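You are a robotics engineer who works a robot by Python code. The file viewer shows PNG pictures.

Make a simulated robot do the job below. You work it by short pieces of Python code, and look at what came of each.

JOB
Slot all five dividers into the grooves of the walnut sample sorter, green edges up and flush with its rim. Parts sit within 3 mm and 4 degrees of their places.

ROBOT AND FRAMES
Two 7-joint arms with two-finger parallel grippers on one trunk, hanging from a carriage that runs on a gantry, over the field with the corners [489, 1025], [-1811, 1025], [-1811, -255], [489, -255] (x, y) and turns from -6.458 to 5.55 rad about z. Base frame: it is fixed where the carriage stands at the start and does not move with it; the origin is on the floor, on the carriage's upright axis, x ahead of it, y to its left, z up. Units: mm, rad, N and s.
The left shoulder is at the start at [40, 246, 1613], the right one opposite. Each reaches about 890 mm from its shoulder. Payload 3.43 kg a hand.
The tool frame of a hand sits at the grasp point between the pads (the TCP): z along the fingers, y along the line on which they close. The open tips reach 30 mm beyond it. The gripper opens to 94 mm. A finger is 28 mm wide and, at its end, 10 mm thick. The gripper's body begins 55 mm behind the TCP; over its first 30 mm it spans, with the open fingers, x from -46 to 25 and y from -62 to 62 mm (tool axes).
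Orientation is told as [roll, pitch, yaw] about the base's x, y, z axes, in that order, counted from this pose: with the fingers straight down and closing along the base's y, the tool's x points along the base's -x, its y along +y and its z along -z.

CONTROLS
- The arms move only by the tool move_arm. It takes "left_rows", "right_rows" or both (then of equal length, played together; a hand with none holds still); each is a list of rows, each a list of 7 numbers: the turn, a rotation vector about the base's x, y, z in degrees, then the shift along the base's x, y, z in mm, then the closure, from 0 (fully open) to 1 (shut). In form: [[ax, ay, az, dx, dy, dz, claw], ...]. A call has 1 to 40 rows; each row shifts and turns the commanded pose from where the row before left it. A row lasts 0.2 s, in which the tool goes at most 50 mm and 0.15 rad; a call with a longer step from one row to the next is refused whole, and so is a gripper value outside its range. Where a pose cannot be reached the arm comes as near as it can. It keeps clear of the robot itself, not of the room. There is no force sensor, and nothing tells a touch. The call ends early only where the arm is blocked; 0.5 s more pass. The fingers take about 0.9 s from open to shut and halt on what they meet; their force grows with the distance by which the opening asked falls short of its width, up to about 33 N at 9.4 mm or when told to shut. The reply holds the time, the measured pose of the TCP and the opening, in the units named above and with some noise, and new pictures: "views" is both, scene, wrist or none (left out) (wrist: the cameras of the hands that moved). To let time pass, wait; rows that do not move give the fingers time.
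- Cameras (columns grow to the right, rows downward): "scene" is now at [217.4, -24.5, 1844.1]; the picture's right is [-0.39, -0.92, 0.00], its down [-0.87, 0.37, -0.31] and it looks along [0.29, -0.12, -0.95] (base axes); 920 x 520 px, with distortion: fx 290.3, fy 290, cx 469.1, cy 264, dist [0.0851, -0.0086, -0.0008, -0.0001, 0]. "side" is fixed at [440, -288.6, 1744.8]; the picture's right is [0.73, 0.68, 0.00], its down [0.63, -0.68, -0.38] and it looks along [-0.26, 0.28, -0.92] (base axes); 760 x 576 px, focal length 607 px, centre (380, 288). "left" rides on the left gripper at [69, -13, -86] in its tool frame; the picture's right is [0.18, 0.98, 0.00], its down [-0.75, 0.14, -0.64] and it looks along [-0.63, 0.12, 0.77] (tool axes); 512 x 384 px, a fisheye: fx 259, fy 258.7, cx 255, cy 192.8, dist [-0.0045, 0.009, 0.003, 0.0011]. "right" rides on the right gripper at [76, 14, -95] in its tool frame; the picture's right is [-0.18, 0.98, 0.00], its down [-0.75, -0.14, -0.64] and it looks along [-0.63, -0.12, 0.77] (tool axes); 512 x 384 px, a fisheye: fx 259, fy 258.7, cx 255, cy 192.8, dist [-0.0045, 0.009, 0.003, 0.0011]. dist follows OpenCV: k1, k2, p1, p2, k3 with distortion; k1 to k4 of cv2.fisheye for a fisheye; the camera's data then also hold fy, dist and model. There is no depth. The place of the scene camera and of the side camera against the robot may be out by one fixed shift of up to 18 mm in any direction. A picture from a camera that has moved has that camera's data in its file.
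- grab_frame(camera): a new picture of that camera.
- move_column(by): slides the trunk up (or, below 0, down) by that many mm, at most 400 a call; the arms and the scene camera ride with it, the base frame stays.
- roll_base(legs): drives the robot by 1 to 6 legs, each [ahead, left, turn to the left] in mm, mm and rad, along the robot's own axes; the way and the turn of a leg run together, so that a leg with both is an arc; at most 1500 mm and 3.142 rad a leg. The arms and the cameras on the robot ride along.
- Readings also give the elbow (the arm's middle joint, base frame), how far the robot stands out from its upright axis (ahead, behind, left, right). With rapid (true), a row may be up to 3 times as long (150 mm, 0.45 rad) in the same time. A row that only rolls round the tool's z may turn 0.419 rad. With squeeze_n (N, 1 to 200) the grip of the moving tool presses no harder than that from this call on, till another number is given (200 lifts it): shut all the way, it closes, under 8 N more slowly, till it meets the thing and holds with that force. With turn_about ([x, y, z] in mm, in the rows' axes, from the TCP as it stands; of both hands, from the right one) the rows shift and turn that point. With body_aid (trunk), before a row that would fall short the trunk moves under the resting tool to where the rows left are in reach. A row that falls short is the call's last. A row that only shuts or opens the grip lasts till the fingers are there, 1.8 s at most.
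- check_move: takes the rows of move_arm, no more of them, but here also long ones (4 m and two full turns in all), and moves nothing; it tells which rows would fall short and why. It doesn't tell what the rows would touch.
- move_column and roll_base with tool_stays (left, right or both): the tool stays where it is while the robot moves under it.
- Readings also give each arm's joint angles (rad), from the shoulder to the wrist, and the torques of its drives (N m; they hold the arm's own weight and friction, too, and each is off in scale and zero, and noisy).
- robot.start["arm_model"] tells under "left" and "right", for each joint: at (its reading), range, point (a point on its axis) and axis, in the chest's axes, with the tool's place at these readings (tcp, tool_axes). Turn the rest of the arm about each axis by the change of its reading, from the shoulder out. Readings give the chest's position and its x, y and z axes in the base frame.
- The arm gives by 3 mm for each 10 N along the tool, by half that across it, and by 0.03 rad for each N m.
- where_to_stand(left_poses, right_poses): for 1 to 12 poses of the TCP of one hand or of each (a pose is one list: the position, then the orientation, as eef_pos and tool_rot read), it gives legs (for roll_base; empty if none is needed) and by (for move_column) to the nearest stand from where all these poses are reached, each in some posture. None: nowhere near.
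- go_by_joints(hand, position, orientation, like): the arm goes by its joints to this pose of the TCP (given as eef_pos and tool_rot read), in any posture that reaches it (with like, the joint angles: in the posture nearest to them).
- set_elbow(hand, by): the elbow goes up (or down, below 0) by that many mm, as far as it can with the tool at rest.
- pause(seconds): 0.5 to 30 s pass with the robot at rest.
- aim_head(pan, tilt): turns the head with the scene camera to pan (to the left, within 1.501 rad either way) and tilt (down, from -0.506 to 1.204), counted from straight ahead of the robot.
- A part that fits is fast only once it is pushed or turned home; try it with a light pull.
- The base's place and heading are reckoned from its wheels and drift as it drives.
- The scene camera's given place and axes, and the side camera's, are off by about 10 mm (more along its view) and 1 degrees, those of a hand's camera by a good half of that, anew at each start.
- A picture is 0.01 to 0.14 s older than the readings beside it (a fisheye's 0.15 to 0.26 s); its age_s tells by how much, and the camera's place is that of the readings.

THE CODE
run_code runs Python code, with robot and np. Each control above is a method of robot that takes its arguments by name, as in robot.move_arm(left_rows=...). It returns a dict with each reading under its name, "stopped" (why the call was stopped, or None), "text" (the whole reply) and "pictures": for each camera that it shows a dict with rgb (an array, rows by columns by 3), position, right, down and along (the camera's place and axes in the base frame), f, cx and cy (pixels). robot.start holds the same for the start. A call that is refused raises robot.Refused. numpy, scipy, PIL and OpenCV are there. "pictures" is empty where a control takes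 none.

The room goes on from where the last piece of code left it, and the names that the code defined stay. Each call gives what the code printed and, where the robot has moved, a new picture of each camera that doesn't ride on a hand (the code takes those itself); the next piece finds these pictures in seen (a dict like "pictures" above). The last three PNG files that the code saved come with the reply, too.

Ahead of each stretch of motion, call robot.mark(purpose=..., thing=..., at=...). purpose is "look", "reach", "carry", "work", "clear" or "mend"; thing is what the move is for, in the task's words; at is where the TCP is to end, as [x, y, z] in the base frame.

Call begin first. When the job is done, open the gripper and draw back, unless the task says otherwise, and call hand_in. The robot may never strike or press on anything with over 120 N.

Request:
begin()

```text
The code runs in /workdir/runs/start0.
clock: 0.0
left_eef_pos: [459.4, 58.8, 1065.1]
left_tool_rot: [-0.001, 0.0, 0.001]
left_width: 94.3
left_joint angles: [0.185, -0.079, -0.401, 1.363, -0.063, -1.564, 0.471]
left_joint torques: [13.59, -5.72, 1.38, 10.22, -0.1, -0.11, 0.09]
left_elbow: [130.4, 206.0, 1289.3]
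right_eef_pos: [466.1, -354.4, 1113.9]
right_tool_rot: [-0.001, -0.001, -0.001]
right_width: 93.8
right_joint angles: [0.133, 0.035, 0.241, 1.581, 0.014, -1.719, -0.258]
right_joint torques: [13.38, 3.8, -0.62, 8.78, 0.0, 0.0, -0.08]
right_elbow: [118.2, -265.7, 1282.0]
trunk travel left (down, up): [-766.0, 15.0]
robot x, y, heading: [3.6, 2.8, -0.004]
stands out: [513.0, 94.0, 308.0, 416.0]
chest position: [-0.7, 0.6, 1613.0]
chest axes: [[1.0, 0.0, 0.0], [0.0, 1.0, 0.0], [0.0, 0.0, 1.0]]
head pan, tilt: [-0.403, 1.251]
at 0 s; pictures: scene, side
```

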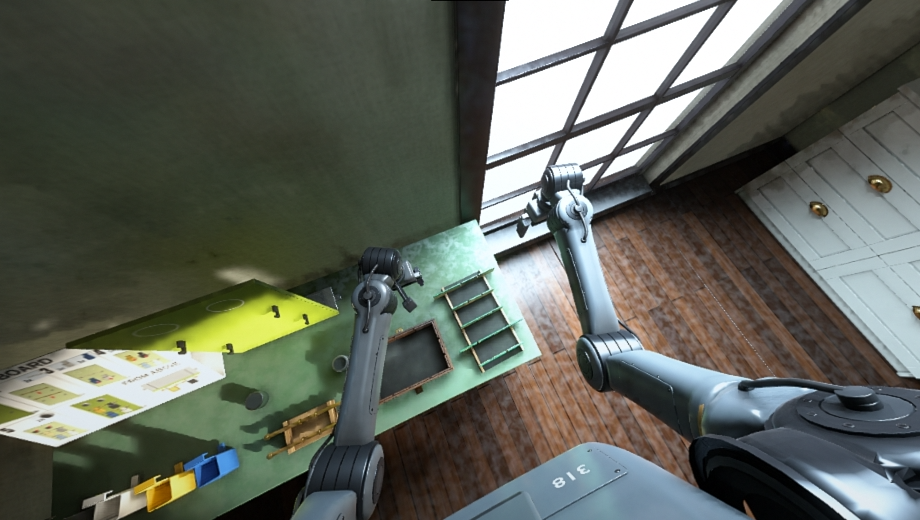

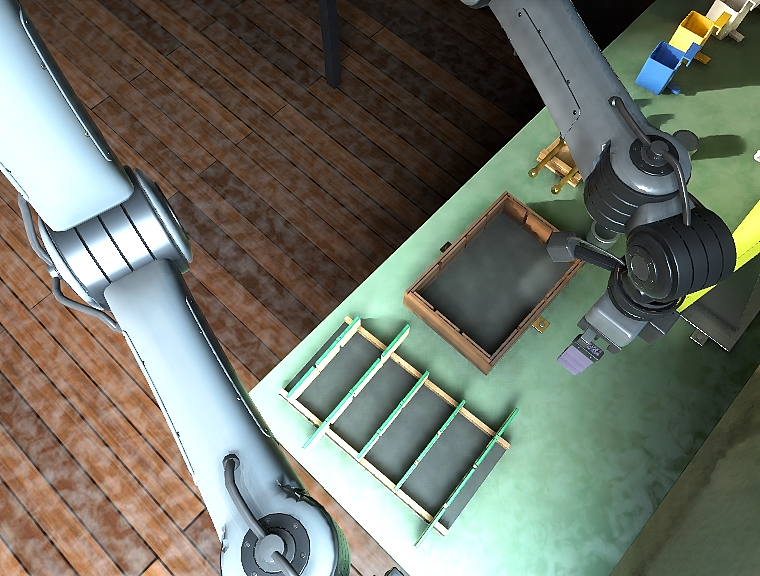

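```python
import cv2, json
from PIL import Image
print(robot.start.keys())
for k,v in robot.start.items():
    if k not in('pictures','text'): print(k,v)
P=robot.start['pictures']
for k,v in P.items():
    print(k,{a:b for a,b in v.items() if a!='rgb'})
def save(rgb,name,box=None,s=1):
    im=Image.fromarray(np.asarray(rgb).astype(np.uint8))
    if box: im=im.crop(box)
    if s!=1: im=im.resize((int(im.width*s),int(im.height*s)),Image.BICUBIC)
    im.save(name)
save(P['side']['rgb'],'a.png',(260,170,600,560),3)
save(P['scene']['rgb'],'b.png',(320,230,560,420),5)
r=robot.grab_frame(camera='left')
print(r.keys())
L0=r['pictures']['left']
print({a:b for a,b in L0.items() if a!='rgb'})
save(L0['rgb'],'c.png',None,2)
```

```text
dict_keys(['stopped', 'text', 'clock', 'left_eef_pos', 'left_tool_rot', 'left_width', 'left_joint angles', 'left_joint torques', 'left_elbow', 'right_eef_pos', 'right_tool_rot', 'right_width', 'right_joint angles', 'right_joint torques', 'right_elbow', 'trunk travel left (down, up)', 'robot x, y, heading', 'stands out', 'chest position', 'chest axes', 'head pan, tilt', 'pictures', 'arm_model'])
stopped None
clock 0.0
left_eef_pos [459.4, 58.8, 1065.1]
left_tool_rot [-0.001, 0.0, 0.001]
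left_width 94.3
left_joint angles [0.185, -0.079, -0.401, 1.363, -0.063, -1.564, 0.471]
left_joint torques [13.59, -5.72, 1.38, 10.22, -0.1, -0.11, 0.09]
left_elbow [130.4, 206.0, 1289.3]
right_eef_pos [466.1, -354.4, 1113.9]
right_tool_rot [-0.001, -0.001, -0.001]
right_width 93.8
right_joint angles [0.133, 0.035, 0.241, 1.581, 0.014, -1.719, -0.258]
right_joint torques [13.38, 3.8, -0.62, 8.78, 0.0, 0.0, -0.08]
right_elbow [118.2, -265.7, 1282.0]
trunk travel left (down, up) [-766.0, 15.0]
robot x, y, heading [3.6, 2.8, -0.004]
stands out [513.0, 94.0, 308.0, 416.0]
chest position [-0.7, 0.6, 1613.0]
chest axes [[1.0, 0.0, 0.0], [0.0, 1.0, 0.0], [0.0, 0.0, 1.0]]
head pan, tilt [-0.403, 1.251]
arm_model {'left': {'at': [0.185, -0.07906, -0.40108, 1.36345, -0.06266, -1.56434, 0.47106], 'range': [[-1.15192, 2.96706], [-0.40143, 2.56563], [-2.56563, 2.56563], [0.03491, 2.51327], [-1.46608, 1.46608], [-2.00713, 2.00713], [-3.00197, 3.00197]], 'point': [[40.0, 173.2, 0.0], [40.0, 246.2, 0.0], [58.6, 238.2, -99.6], [130.2, 207.3, -325.7], [389.8, 94.9, -358.8], [459.5, 59.5, -359.3], [459.5, 59.5, -414.3]], 'axis': [[0.0, -1.0, 0.0], [0.9829, 0.0, 0.1839], [-0.1834, 0.079, 0.9799], [-0.3971, -0.9178, -0.0004], [0.0057, -0.0029, 1.0], [-0.4539, -0.8911, 0.0], [0.0, 0.0, 1.0]], 'slides': [False, False, False, False, False, False, False], 'tcp': [459.5, 59.5, -549.3], 'tool_axes': [[-1.0, 0.0001, 0.0], [0.0001, 1.0, 0.0], [0.0, 0.0, -1.0]]}, 'right': {'at': [0.13317, 0.03526, 0.24138, 1.58109, 0.01431, -1.7188, -0.25813], 'range': [[-1.15192, 2.96706], [-0.40143, 2.56563], [-2.56563, 2.56563], [0.03491, 2.51327], [-1.46608, 1.46608], [-2.00713, 2.00713], [-3.00197, 3.00197]], 'point': [[40.0, -173.2, 0.0], [40.0, -246.2, 0.0], [53.5, -249.8, -100.7], [115.0, -265.6, -331.3], [391.2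, -334.3, -320.5], [465.9, -354.0, -308.9], [465.9, -354.0, -363.9]], 'axis': [[0.0, -1.0, 0.0], [-0.9911, 0.0, -0.1328], [0.1327, -0.0352, -0.9905], [-0.2415, -0.9704, 0.0021], [0.1426, -0.0377, -0.9891], [-0.2553, -0.9669, 0.0], [0.0001, 0.0, -1.0]], 'slides': [False, False, False, False, False, False, False], 'tcp': [465.9, -354.0, -498.9], 'tool_axes': [[-1.0, 0.0, -0.0001], [0.0, 1.0, 0.0], [0.0001, 0.0, -1.0]]}}
scene {'position': array([ 217.4,  -24.5, 1844.1]), 'right': array([-0.3925, -0.9197,  0.    ]), 'down': array([-0.8731,  0.3726, -0.3144]), 'along': array([ 0.2892, -0.1234, -0.9493]), 'f': 290.3, 'cx': 469.1, 'cy': 264.0, 'fy': 290.0, 'dist': array([ 0.0851, -0.0086, -0.0008, -0.0001,  0.    ]), 'model': 'radial', 'age_s': 0.038}
right {'position': array([ 388.1, -339.9, 1208.1]), 'right': array([0.1839, 0.9829, 0.001 ]), 'down': array([ 0.753 , -0.1416,  0.6427]), 'along': array([ 0.6319, -0.1174, -0.7662]), 'f': 259.0, 'cx': 255.0, 'cy': 192.8, 'fy': 258.7, 'dist': array([-0.0045,  0.009 ,  0.003 ,  0.0011]), 'model': 'fisheye', 'age_s': 0.214}
left {'position': array([ 392.1,   44.3, 1150.2]), 'right': array([-1.846e-01,  9.828e-01, -5.000e-04]), 'down': array([0.754 , 0.142 , 0.6413]), 'along': array([ 0.6303,  0.118 , -0.7673]), 'f': 259.0, 'cx': 255.0, 'cy': 192.8, 'fy': 258.7, 'dist': array([-0.0045,  0.009 ,  0.003 ,  0.0011]), 'model': 'fisheye', 'age_s': 0.19}
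side {'position': array([ 440. , -288.6, 1744.8]), 'right': array([0.7349, 0.6782, 0.    ]), 'down': array([ 0.6265, -0.6788, -0.3831]), 'along': array([-0.2599,  0.2816, -0.9237]), 'f': 606.6, 'cx': 380.0, 'cy': 288.0, 'age_s': 0.043}
dict_keys(['stopped', 'text', 'taken', 'pictures'])
{'position': array([ 392.1,   44.3, 1150.2]), 'right': array([-1.846e-01,  9.828e-01, -5.000e-04]), 'down': array([0.754 , 0.142 , 0.6413]), 'along': array([ 0.6303,  0.118 , -0.7673]), 'f': 259.0, 'cx': 255.0, 'cy': 192.8, 'fy': 258.7, 'dist': array([-0.0045,  0.009 ,  0.003 ,  0.0011]), 'model': 'fisheye', 'age_s': 0.19}
at 0 s; pictures: a.png, b.png, c.png
```

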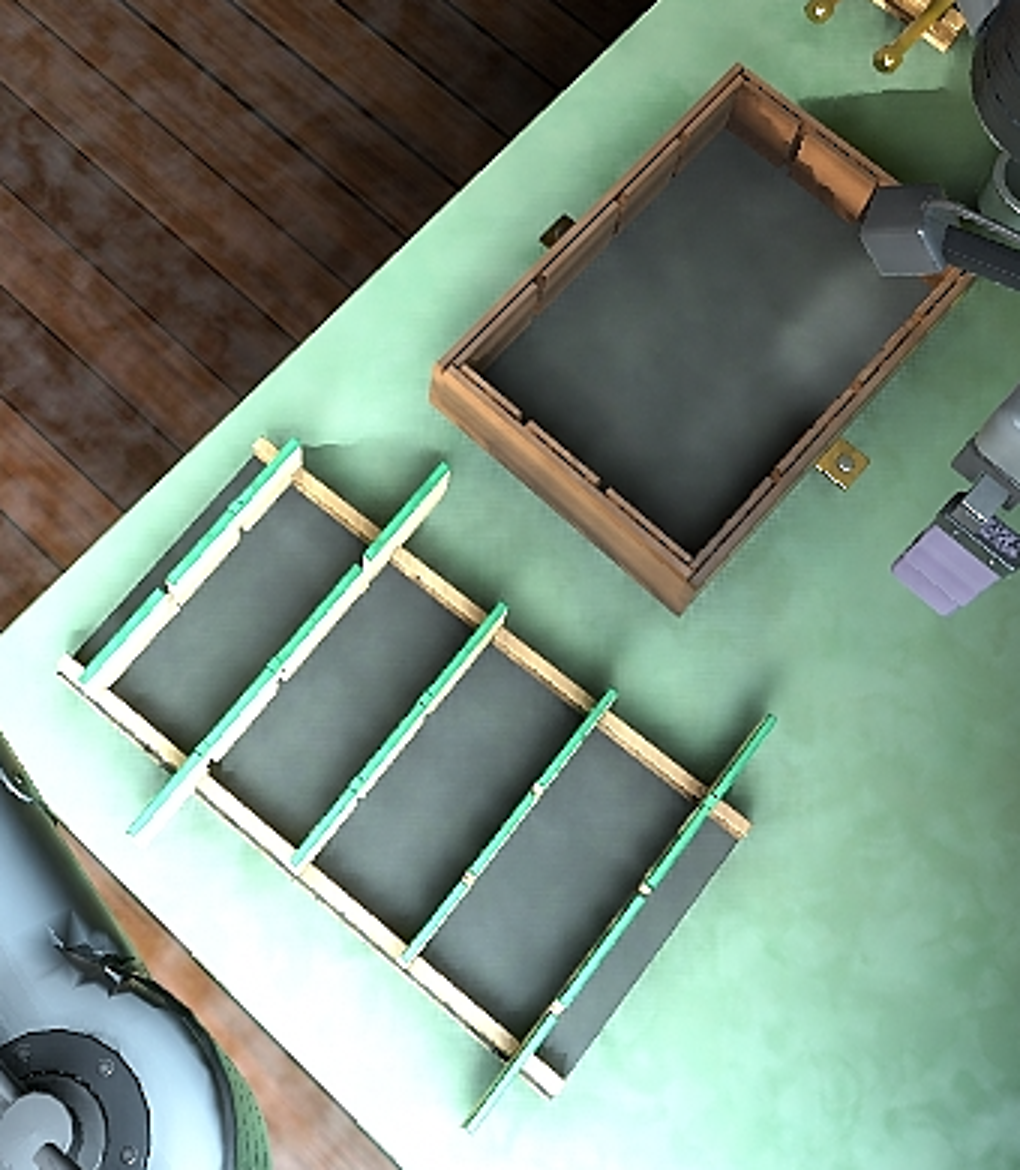

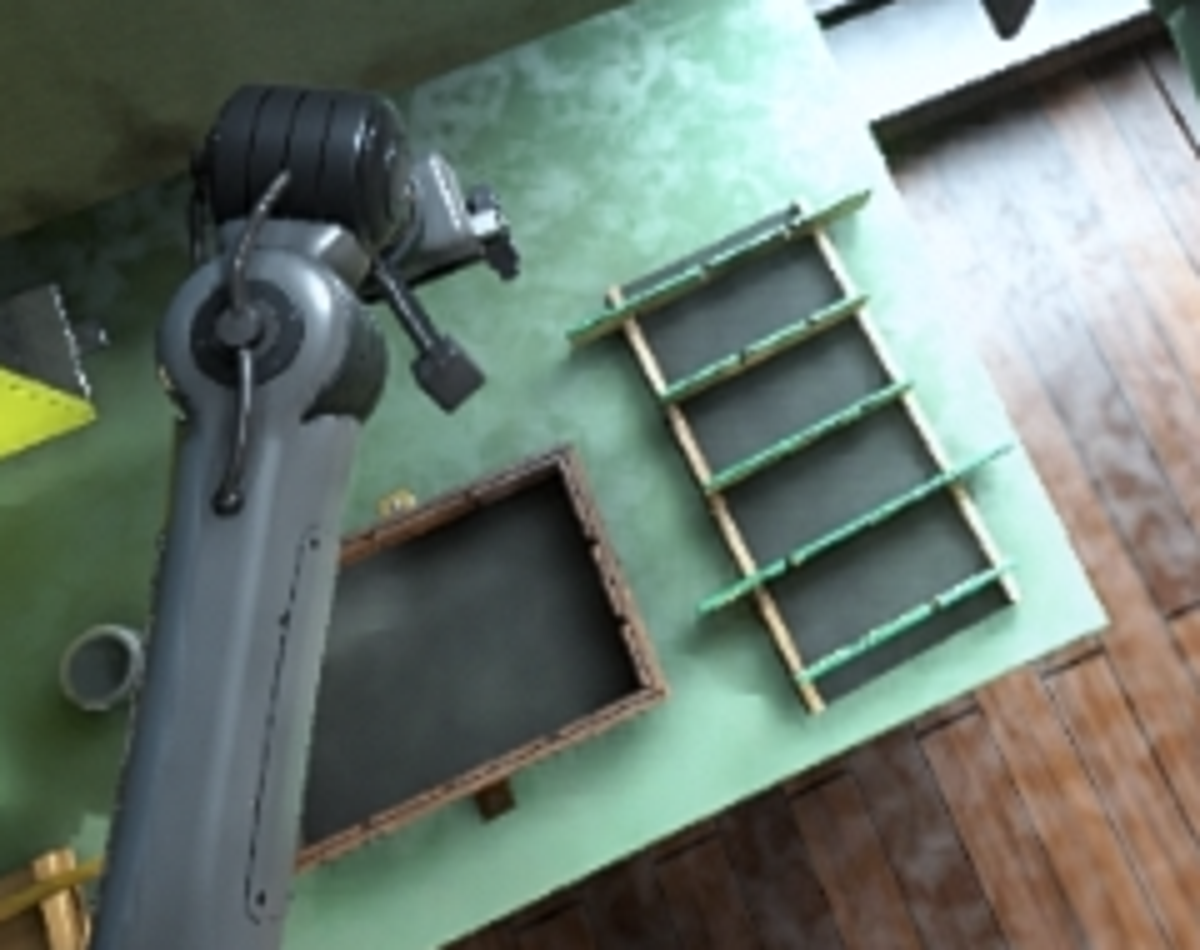

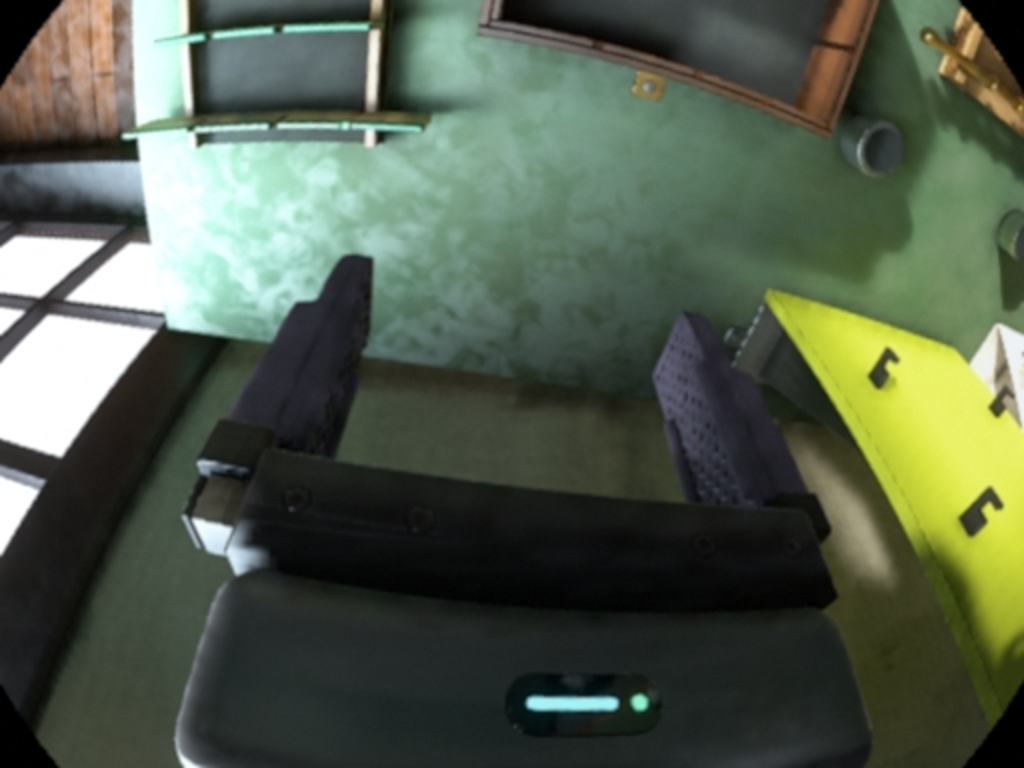

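```python
def avg(cam,n=6):
    fr=[robot.grab_frame(camera=cam)['pictures'][cam] for _ in range(n)]
    p=dict(fr[-1]); p['rgb']=np.mean([f['rgb'].astype(float) for f in fr],0)
    return p
S0=avg('side',8); C0=avg('scene',8); R0=avg('right',4); L0=avg('left',4)
def save(rgb,name,box=None,s=1,gamma=1,grid=0):
    a=np.clip(np.asarray(rgb,float),0,255)
    if gamma!=1: a=255*(a/255)**gamma
    im=Image.fromarray(a.astype(np.uint8))
    if box: im=im.crop(box)
    if s!=1: im=im.resize((int(im.width*s),int(im.height*s)),Image.LANCZOS)
    im.save(name)
save(S0['rgb'],'a.png',(270,305,430,460),7)
save(S0['rgb'],'b.png',(370,385,530,555),7)
save(R0['rgb'],'c.png',None,2)
```

```text
at 0 s; pictures: a.png, b.png, c.png
```

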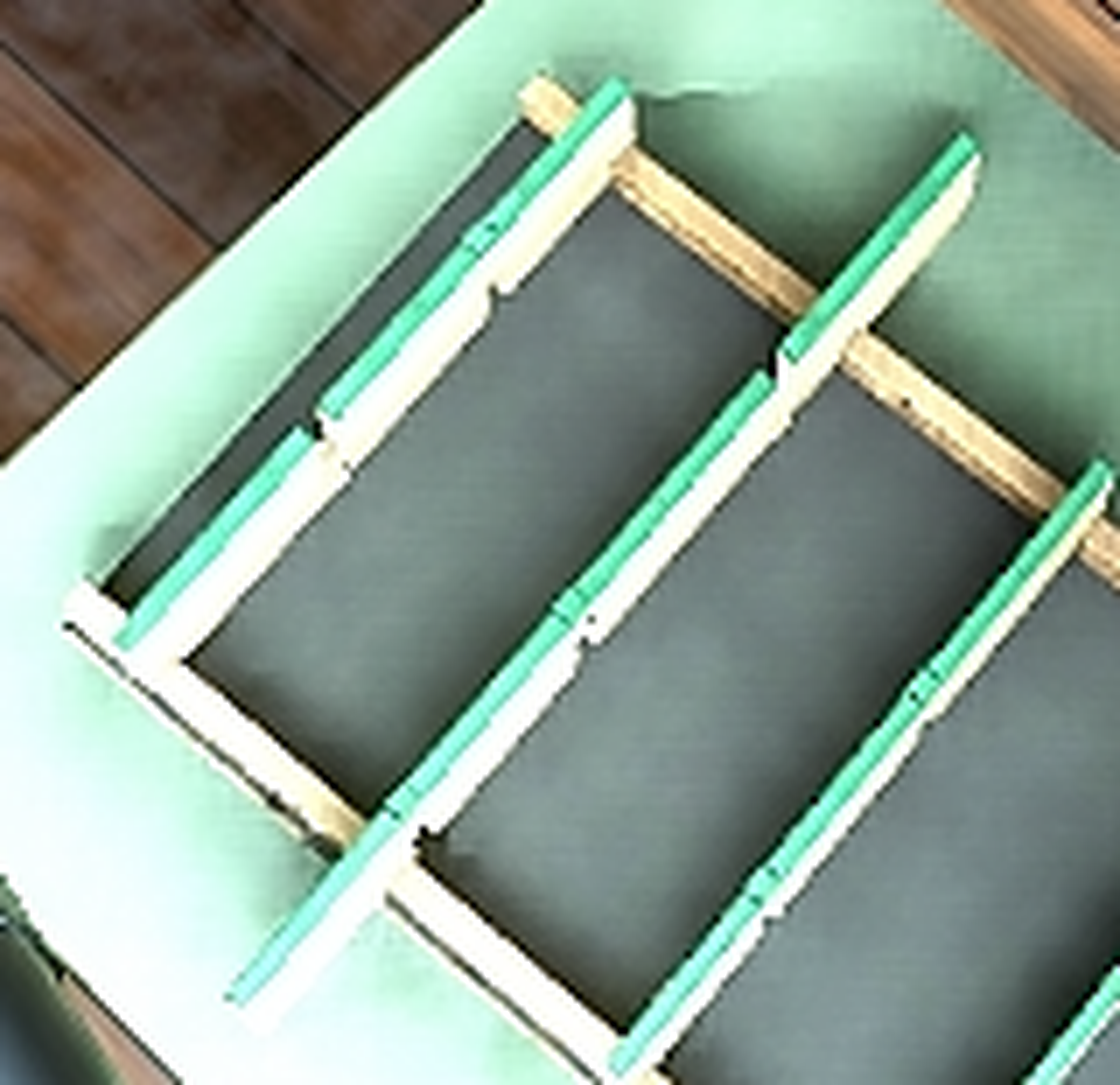

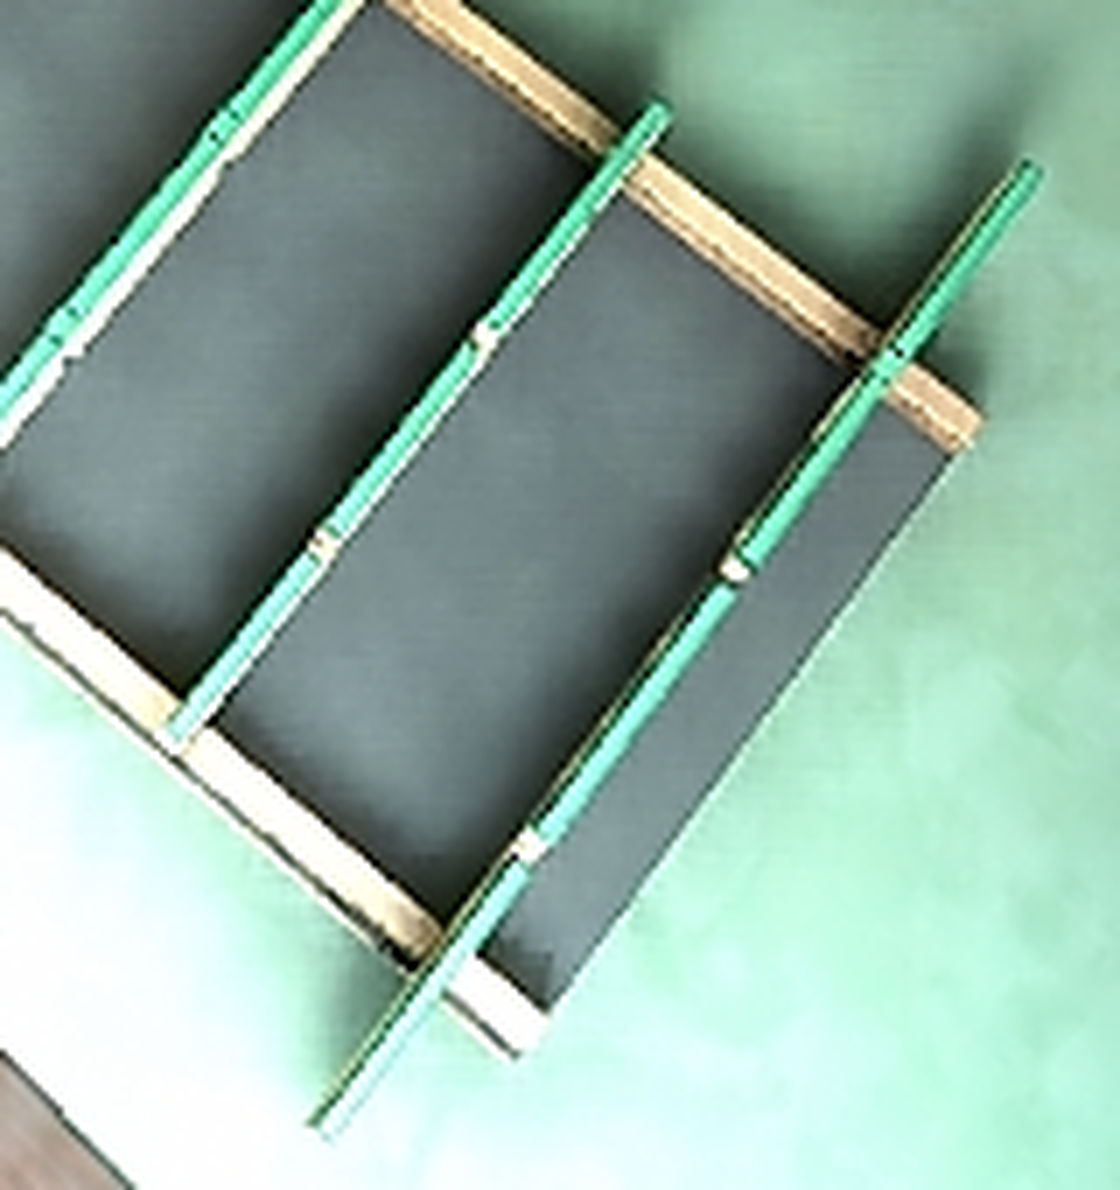

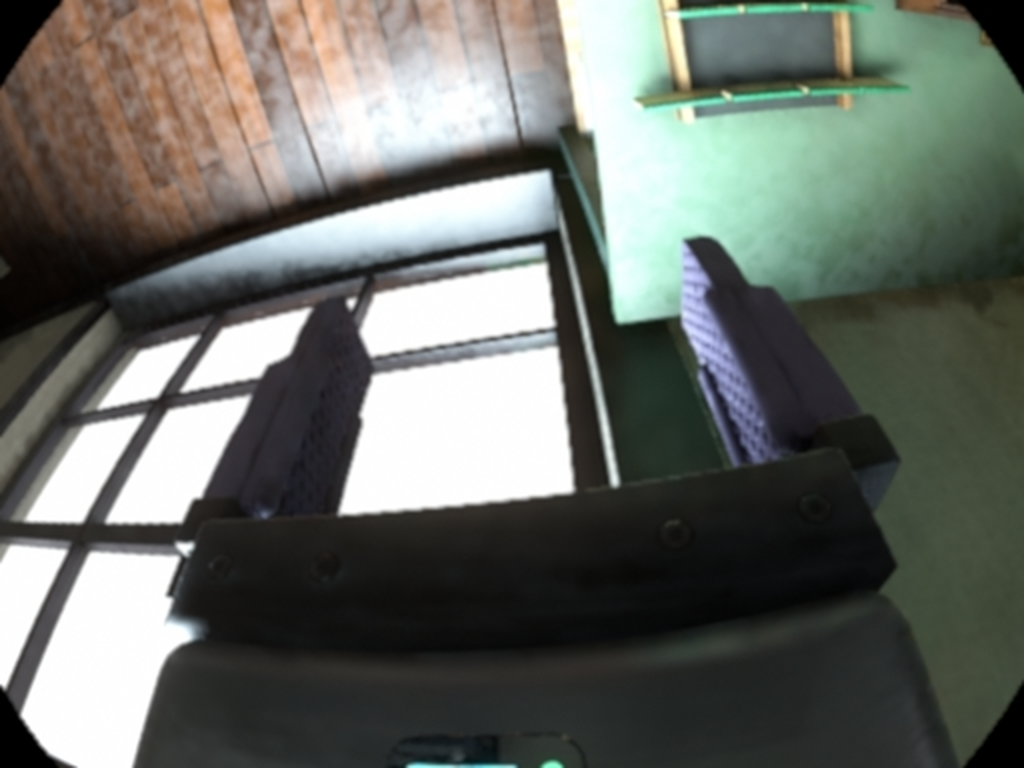

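```python
from PIL import ImageDraw
def zoom(p,name,box,s,gamma=1,step=10,pts=None):
    a=np.clip(np.asarray(p['rgb'],float),0,255)
    if gamma!=1: a=255*(a/255)**gamma
    im=Image.fromarray(a.astype(np.uint8)).crop(box)
    im=im.resize((int(im.width*s),int(im.height*s)),Image.BICUBIC)
    d=ImageDraw.Draw(im)
    if step:
        for x in range((box[0]//step+1)*step,box[2],step):
            X=(x-box[0]+.5)*s; d.line([(X,0),(X,8)],fill=(255,0,0)); d.text((X+2,8),str(x),fill=(255,0,0))
        for y in range((box[1]//step+1)*step,box[3],step):
            Y=(y-box[1]+.5)*s; d.line([(0,Y),(8,Y)],fill=(255,0,0)); d.text((10,Y-5),str(y),fill=(255,0,0))
    if pts is not None:
        for q in pts:
            X=(q[0]-box[0]+.5)*s;Y=(q[1]-box[1]+.5)*s
            d.line([(X-4,Y),(X+4,Y)],fill=(255,0,255));d.line([(X,Y-4),(X,Y+4)],fill=(255,0,255))
    im.save(name)
zoom(S0,'a.png',(395,185,595,385),6,0.8)
zoom(C0,'b.png',(370,305,470,415),10,0.7)
zoom(L0,'c.png',(225,0,455,85),6,0.7)
```

```text
at 0 s; pictures: a.png, b.png, c.png
```

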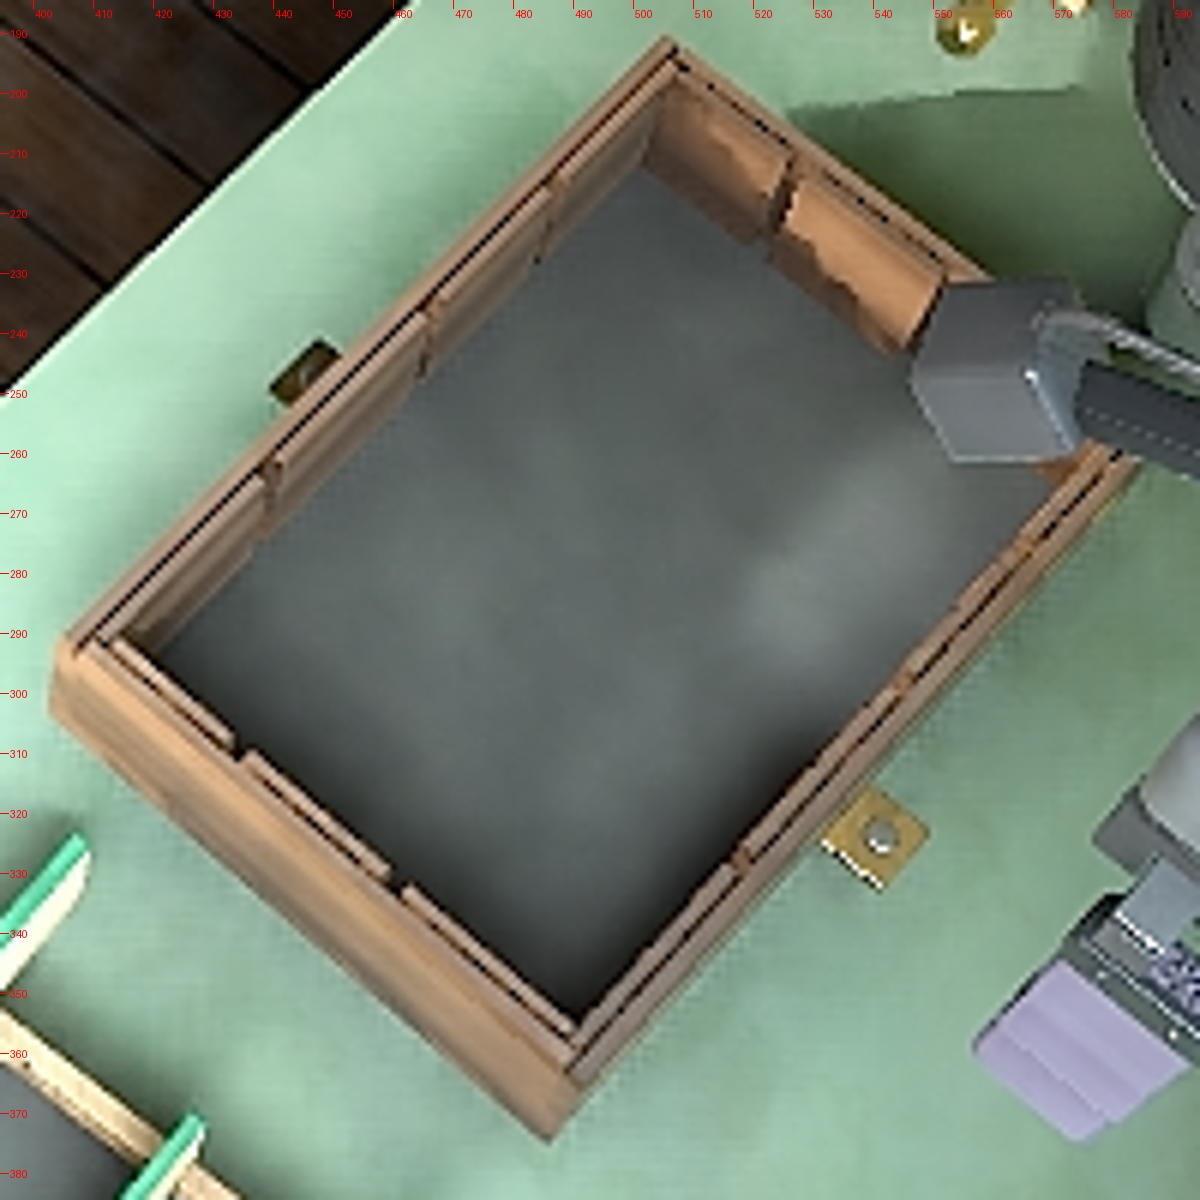

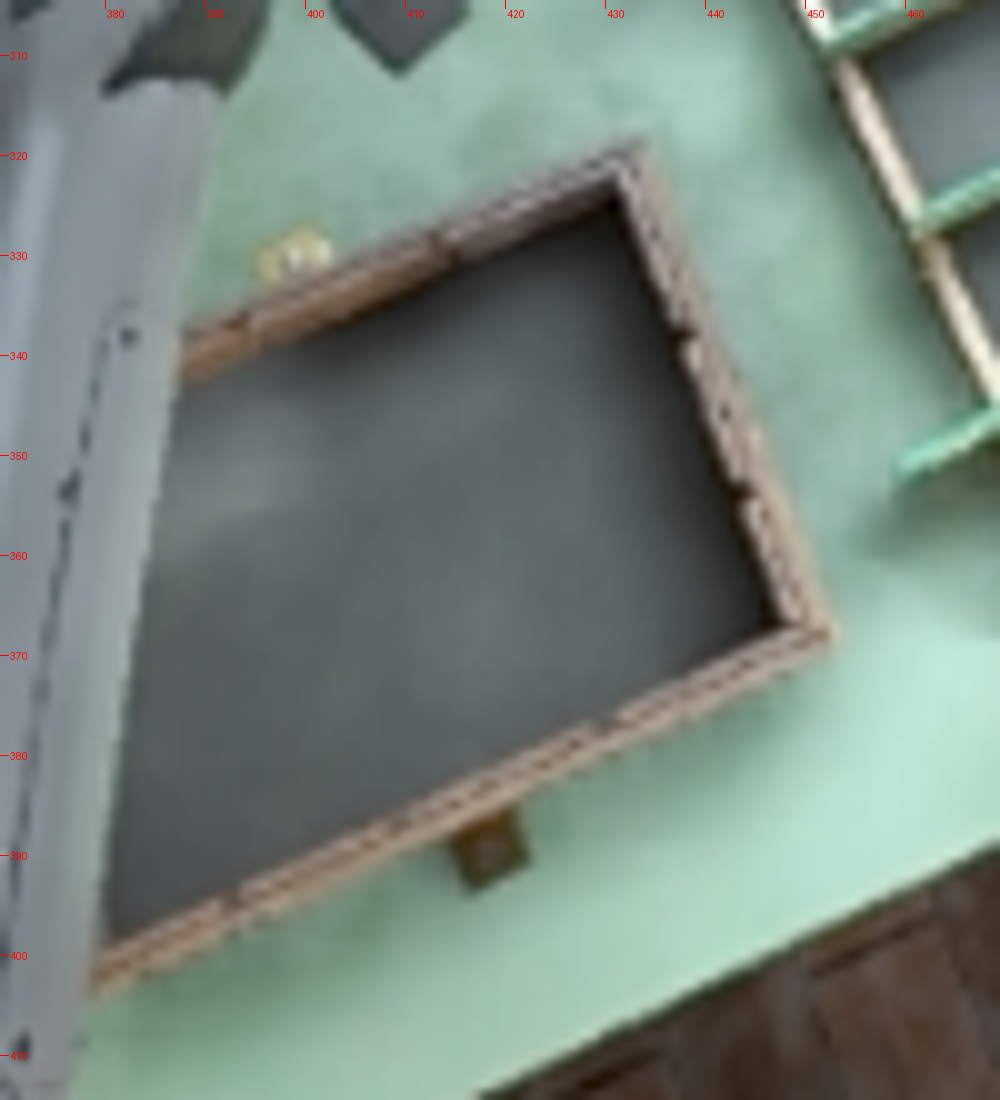

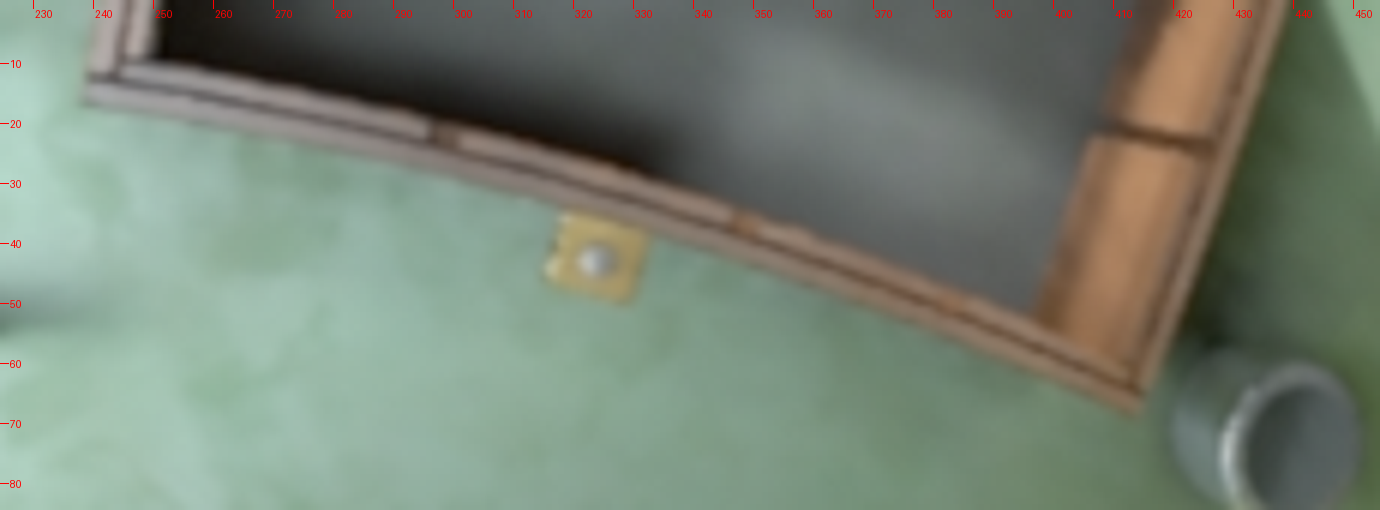

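```python
zoom(C0,'a.png',(425,260,535,380),10,0.8)
zoom(L0,'b.png',(50,0,230,85),7,0.8)
zoom(R0,'c.png',(305,0,505,75),7,0.8)
```

```text
at 0 s; pictures: a.png, b.png, c.png
```

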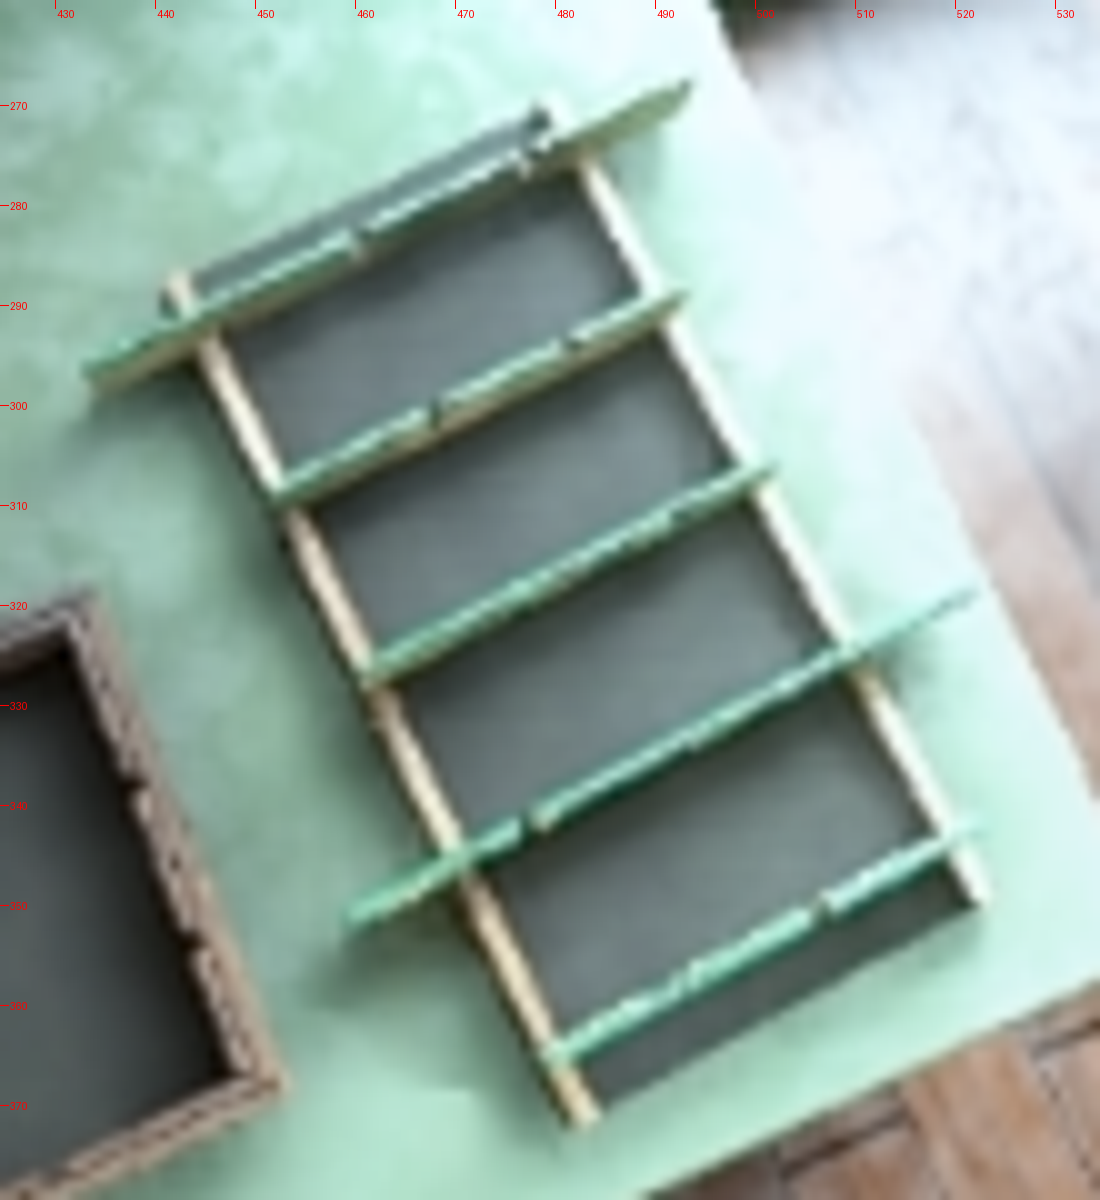

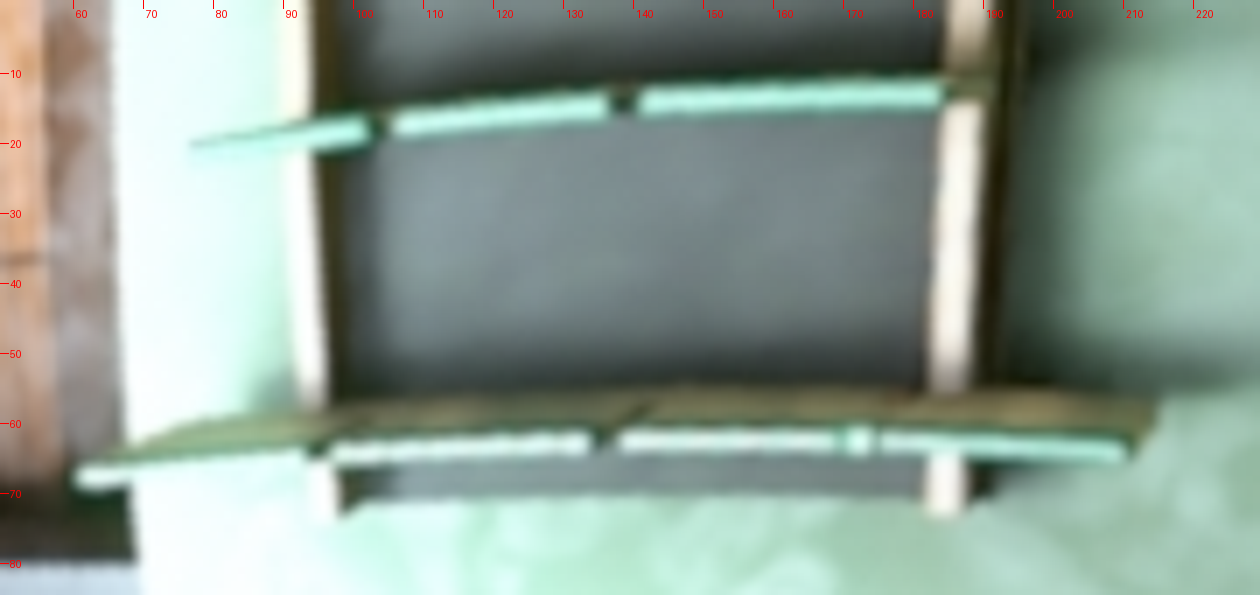

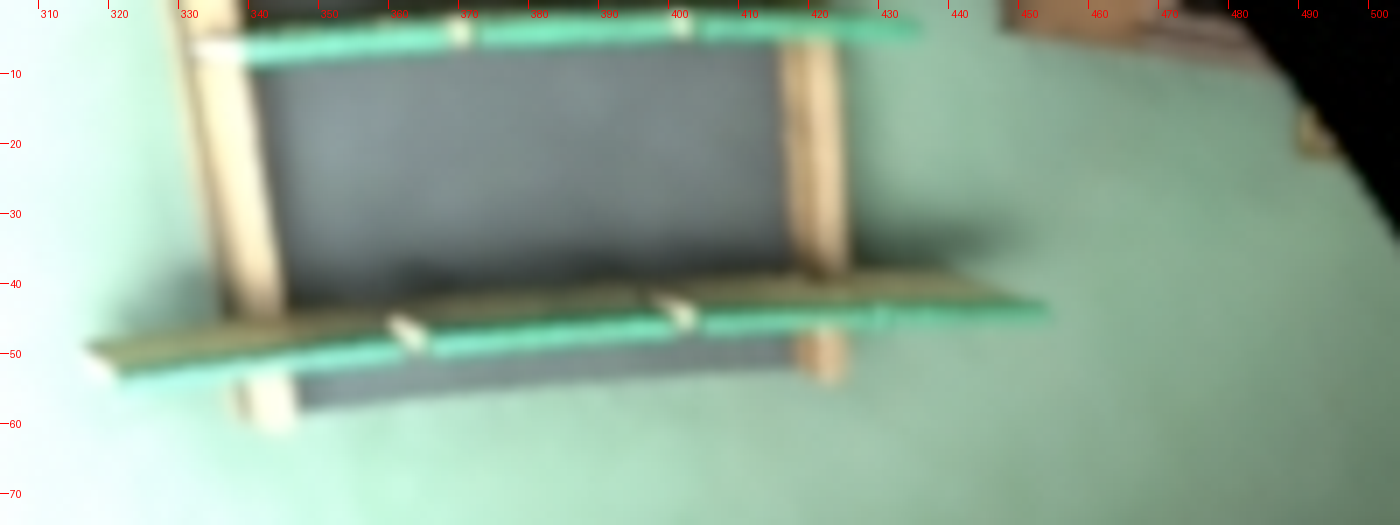

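```python
from scipy.optimize import least_squares
from scipy.spatial.transform import Rotation as Rot
def Rc(p): 
    M=np.array([p['right'],p['down'],p['along']]).T
    u,_,v=np.linalg.svd(M); return u@v
def projc(p,Xc):
    Xc=np.atleast_2d(Xc)
    f=p['f'];fy=p.get('fy',f);m=p.get('model')
    if m=='fisheye':
        r=np.hypot(Xc[:,0],Xc[:,1])+1e-12;th=np.arctan2(r,Xc[:,2]);k=p['dist']
        td=th*(1+k[0]*th**2+k[1]*th**4+k[2]*th**6+k[3]*th**8)
        x=Xc[:,0]/r*td;y=Xc[:,1]/r*td
    else:
        x=Xc[:,0]/Xc[:,2];y=Xc[:,1]/Xc[:,2]
        if m=='radial':
            k1,k2,p1,p2,k3=p['dist'];r2=x*x+y*y;g=1+k1*r2+k2*r2**2+k3*r2**3
            x,y=x*g+2*p1*x*y+p2*(r2+2*x*x),y*g+p1*(r2+2*y*y)+2*p2*x*y
    return np.c_[f*x+p['cx'],fy*y+p['cy']]
def proj(p,X): return projc(p,(np.atleast_2d(X)-p['position'])@Rc(p))
def rayc(p,uv):
    f=p['f'];fy=p.get('fy',f);m=p.get('model')
    x=(uv[0]-p['cx'])/f;y=(uv[1]-p['cy'])/fy
    if m=='fisheye':
        td=np.hypot(x,y)+1e-12;th=td;k=p['dist']
        for _ in range(20): th=td/(1+k[0]*th**2+k[1]*th**4+k[2]*th**6+k[3]*th**8)
        return np.array([x/td*np.sin(th),y/td*np.sin(th),np.cos(th)])
    if m=='radial':
        q=cv2.undistortPoints(np.array([[[x,y]]]),np.eye(3),np.array(p['dist']))[0,0];x,y=q
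    d=np.array([x,y,1]);return d/np.linalg.norm(d)
def ray(p,uv): return Rc(p)@rayc(p,uv)
def onz(p,uv,z):
    d=ray(p,uv);return p['position']+d*(z-p['position'][2])/d[2]
def adj(p,d):
    q=dict(p);R=Rc(p);q['position']=p['position']+R@d[:3];R=R@Rot.from_rotvec(d[3:6]).as_matrix()
    q['right'],q['down'],q['along']=R.T;return q
def Z(b,s,d): return {k:np.array([b[0]+v[0]/s-.5,b[1]+v[1]/s-.5]) for k,v in d.items()}
obs={}
obs['S']={**Z((270,305),7,{'1a':(618,86),'1n0':(482,238),'1n1':(318,421),'1b':(123,643),'2a':(966,140),'2n0':(779,366),'2n1':(570,605),'2n2':(398,805),'2b':(233,998),'3a':(1104,466),'3n0':(925,686),'3n1':(765,883),'3b':(618,1070)}),
 **Z((370,385),7,{'4a':(660,106),'4n0':(484,335),'4n1':(322,544),'4b':(173,735),'5a':(1034,166),'5n0':(890,362),'5n1':(734,570),'5n2':(527,848),'5b':(322,1130)}),
 **Z((395,185),6,{'cNP':(667,37),'cNM':(60,640),'cFM':(580,1080),'gN0':(558,181),'gN1':(428,310),'gN2':(270,468),'gM0':(241,750),'gM1':(397,885),'gF2':(738,860),'gF1':(903,682),'gF0':(1025,547),'gP0':(793,170),'screw':(880,836)})}
obs['C']={**Z((425,260),10,{'5a':(85,372),'5n1':(356,238),'5n2':(528,157),'5b':(690,80),'4a':(272,494),'4n0':(435,411),'4n1':(571,341),'4b':(686,288),'3a':(360,674),'3b':(775,466),'2a':(349,917),'2n0':(528,826),'2b':(975,596),'1a':(545,1057),'1n1':(820,909),'1b':(980,825)}),
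 **Z((370,305),10,{'cFM':(643,143),'cNM':(838,636),'gM1':(682,334),'gM0':(740,491),'gF2':(442,243),'gF1':(243,322),'gN2':(600,720),'gN0':(228,897),'screw':(293,259)})}
obs['L']={**Z((50,0),7,{'4n1':(380,127),'4n0':(624,103),'4a':(945,93),'5b':(78,478),'5n2':(319,455),'5n1':(604,441),'5n0':(856,440),'5a':(1127,451)}),
 **Z((225,0),6,{'cFM':(83,103),'cFP':(1138,414),'gF2':(443,135),'gF1':(745,222),'gF0':(952,303),'gP1':(1208,148),'screw':(596,260)})}
obs['R']=Z((305,0),7,{'4n1':(461,36),'4n0':(683,27),'4a':(918,28),'5b':(118,382),'5n2':(416,343),'5n1':(685,321),'5n0':(882,315),'5a':(1048,311)})
cams={'S':S0,'C':C0,'L':L0,'R':R0}
names=sorted({k for o in obs.values() for k in o})
grp=lambda n: 0 if n[0].isdigit() else (2 if n=='screw' else 1)
sig={'S':(12,.012),'C':(12,.012),'L':(3.5,.006),'R':(3.5,.006)}
x0=[]
for n in names:
    c=[c for c in obs if n in obs[c]][0];x0+=list(onz(cams[c],obs[c][n],850)[:2])
x0=np.r_[x0,850,850,800,np.zeros(24)]
N=len(names)
def unpack(x):
    pts={n:np.r_[x[2*i:2*i+2],x[2*N+grp(n)]] for i,n in enumerate(names)}
    cs={c:adj(cams[c],x[2*N+3+6*j:2*N+9+6*j]) for j,c in enumerate(cams)}
    return pts,cs
def res(x):
    pts,cs=unpack(x);r=[]
    for j,c in enumerate(cams):
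        ks=list(obs[c]);r+=list(((proj(cs[c],[pts[k] for k in ks])-np.array([obs[c][k] for k in ks]))/.4).ravel())
        d=x[2*N+3+6*j:2*N+9+6*j];r+=list(d[:3]/sig[c][0])+list(d[3:]/sig[c][1])
    return np.array(r)
s=least_squares(res,x0,loss='soft_l1');pts,cs=unpack(s.x)
np.set_printoptions(precision=2,suppress=True,linewidth=150)
print(np.sqrt(np.mean(s.fun**2)));print(s.x[2*N+3:].reshape(4,6)*[1,1,1,57.3,57.3,57.3])
for n in names: print(n,pts[n])
for d in '12345':
    a=pts[d+'a'];b=pts[d+'b'];print(d,'mid',(a+b)/2,'ang',np.degrees(np.arctan2(*(a-b)[1::-1])),[round(np.linalg.norm(pts[n]-a),1) for n in names if n[0]==d])
```

```text
0.6726374697543214
[[ -1.9    3.06  16.43   0.2    0.05  -0.32]
 [ -2.93   4.15  -5.39   0.09   1.    -0.14]
 [  0.92  -0.75 -10.46   0.31  -0.07   0.03]
 [ -0.11   1.82  10.71  -0.47  -0.36   0.01]]
1a [181.11 -62.44 798.86]
1b [ 191.5  -231.51  798.86]
1n0 [ 183.77 -110.49  798.86]
1n1 [ 187.22 -166.84  798.86]
2a [249.12 -17.33 798.86]
2b [ 264.05 -268.09  798.86]
2n0 [253.99 -86.39 798.86]
2n1 [ 257.76 -157.98  798.86]
2n2 [ 261.02 -215.16  798.86]
3a [323.39 -53.47 798.86]
3b [ 334.59 -222.73  798.86]
3n0 [ 327.39 -117.67  798.86]
3n1 [ 330.83 -172.95  798.86]
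4a [394.44 -48.31 798.86]
4b [ 405.09 -219.46  798.86]
4n0 [ 398.68 -113.4   798.86]
4n1 [ 402.28 -169.44  798.86]
5a [462.92  -3.43 798.86]
5b [ 478.13 -255.24  798.86]
5n0 [466.42 -58.08 798.86]
5n1 [ 469.58 -114.31  798.86]
5n2 [ 473.79 -185.46  798.86]
cFM [390.77  23.07 798.53]
cFP [391.94 290.05 798.53]
cNM [206.5   22.68 798.53]
cNP [208.09 290.17 798.53]
gF0 [384.48 228.38 798.53]
gF1 [383.78 172.12 798.53]
gF2 [383.1  100.34 798.53]
gM0 [264.    33.04 798.53]
gM1 [320.15  32.38 798.53]
gN0 [215.15 230.31 798.53]
gN1 [214.72 171.5  798.53]
gN2 [214.56 102.62 798.53]
gP0 [263.2  279.81 798.53]
gP1 [319.16 283.02 798.53]
screw [405.22 154.62 748.3 ]
1 mid [ 186.3  -146.97  798.86] ang 93.5162403144256 [np.float64(0.0), np.float64(169.4), np.float64(48.1), np.float64(104.6)]
2 mid [ 256.59 -142.71  798.86] ang 93.40884684098383 [np.float64(0.0), np.float64(251.2), np.float64(69.2), np.float64(140.9), np.float64(198.2)]
3 mid [ 328.99 -138.1   798.86] ang 93.7856293999213 [np.float64(0.0), np.float64(169.6), np.float64(64.3), np.float64(119.7)]
4 mid [ 399.76 -133.88  798.86] ang 93.563235943888 [np.float64(0.0), np.float64(171.5), np.float64(65.2), np.float64(121.4)]
5 mid [ 470.52 -129.33  798.86] ang 93.45858911299845 [np.float64(0.0), np.float64(252.3), np.float64(54.8), np.float64(111.1), np.float64(182.4)]
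at 0 s; pictures: none, as the robot has not moved
```

```python
pts0=pts; cs0=cs
d2r=np.radians
poses=[[400,-134,805,0,0,d2r(93.5)],[292,229,805,0,0,0],[471,-145,805,0,0,d2r(-86.5)],[264,140,805,0,0,d2r(-90)],[186,-140,805,0,0,d2r(-86.5)],[292,172,805,0,0,0],[256,-125,805,0,0,d2r(-86.5)],[320,140,805,0,0,d2r(90)],[329,-145,805,0,0,d2r(93.5)],[292,101,805,0,0,0],[186,-140,890,0,0,d2r(-86.5)],[292,172,890,0,0,0]]
r=robot.where_to_stand(left_poses=poses);print(r['text'])
# table corners and clutter
for n,uv in {'table corner':(249,393),'table edge':(415,575),'cup':(600,238),'board foot':(680,310),'far edge':(640,575)}.items(): print(n,onz(cs0['S'],uv,746))
```

```text
legs: [[150.0, -150.0, 0.0]]
by: -200.0
table corner [ 128.07 -266.85  746.  ]
table edge [ 506.14 -282.92  746.  ]
cup [383.19 361.43 746.  ]
board foot [565.7  340.27 746.  ]
far edge [747.72 -57.88 746.  ]
at 0 s; pictures: scene, side
```

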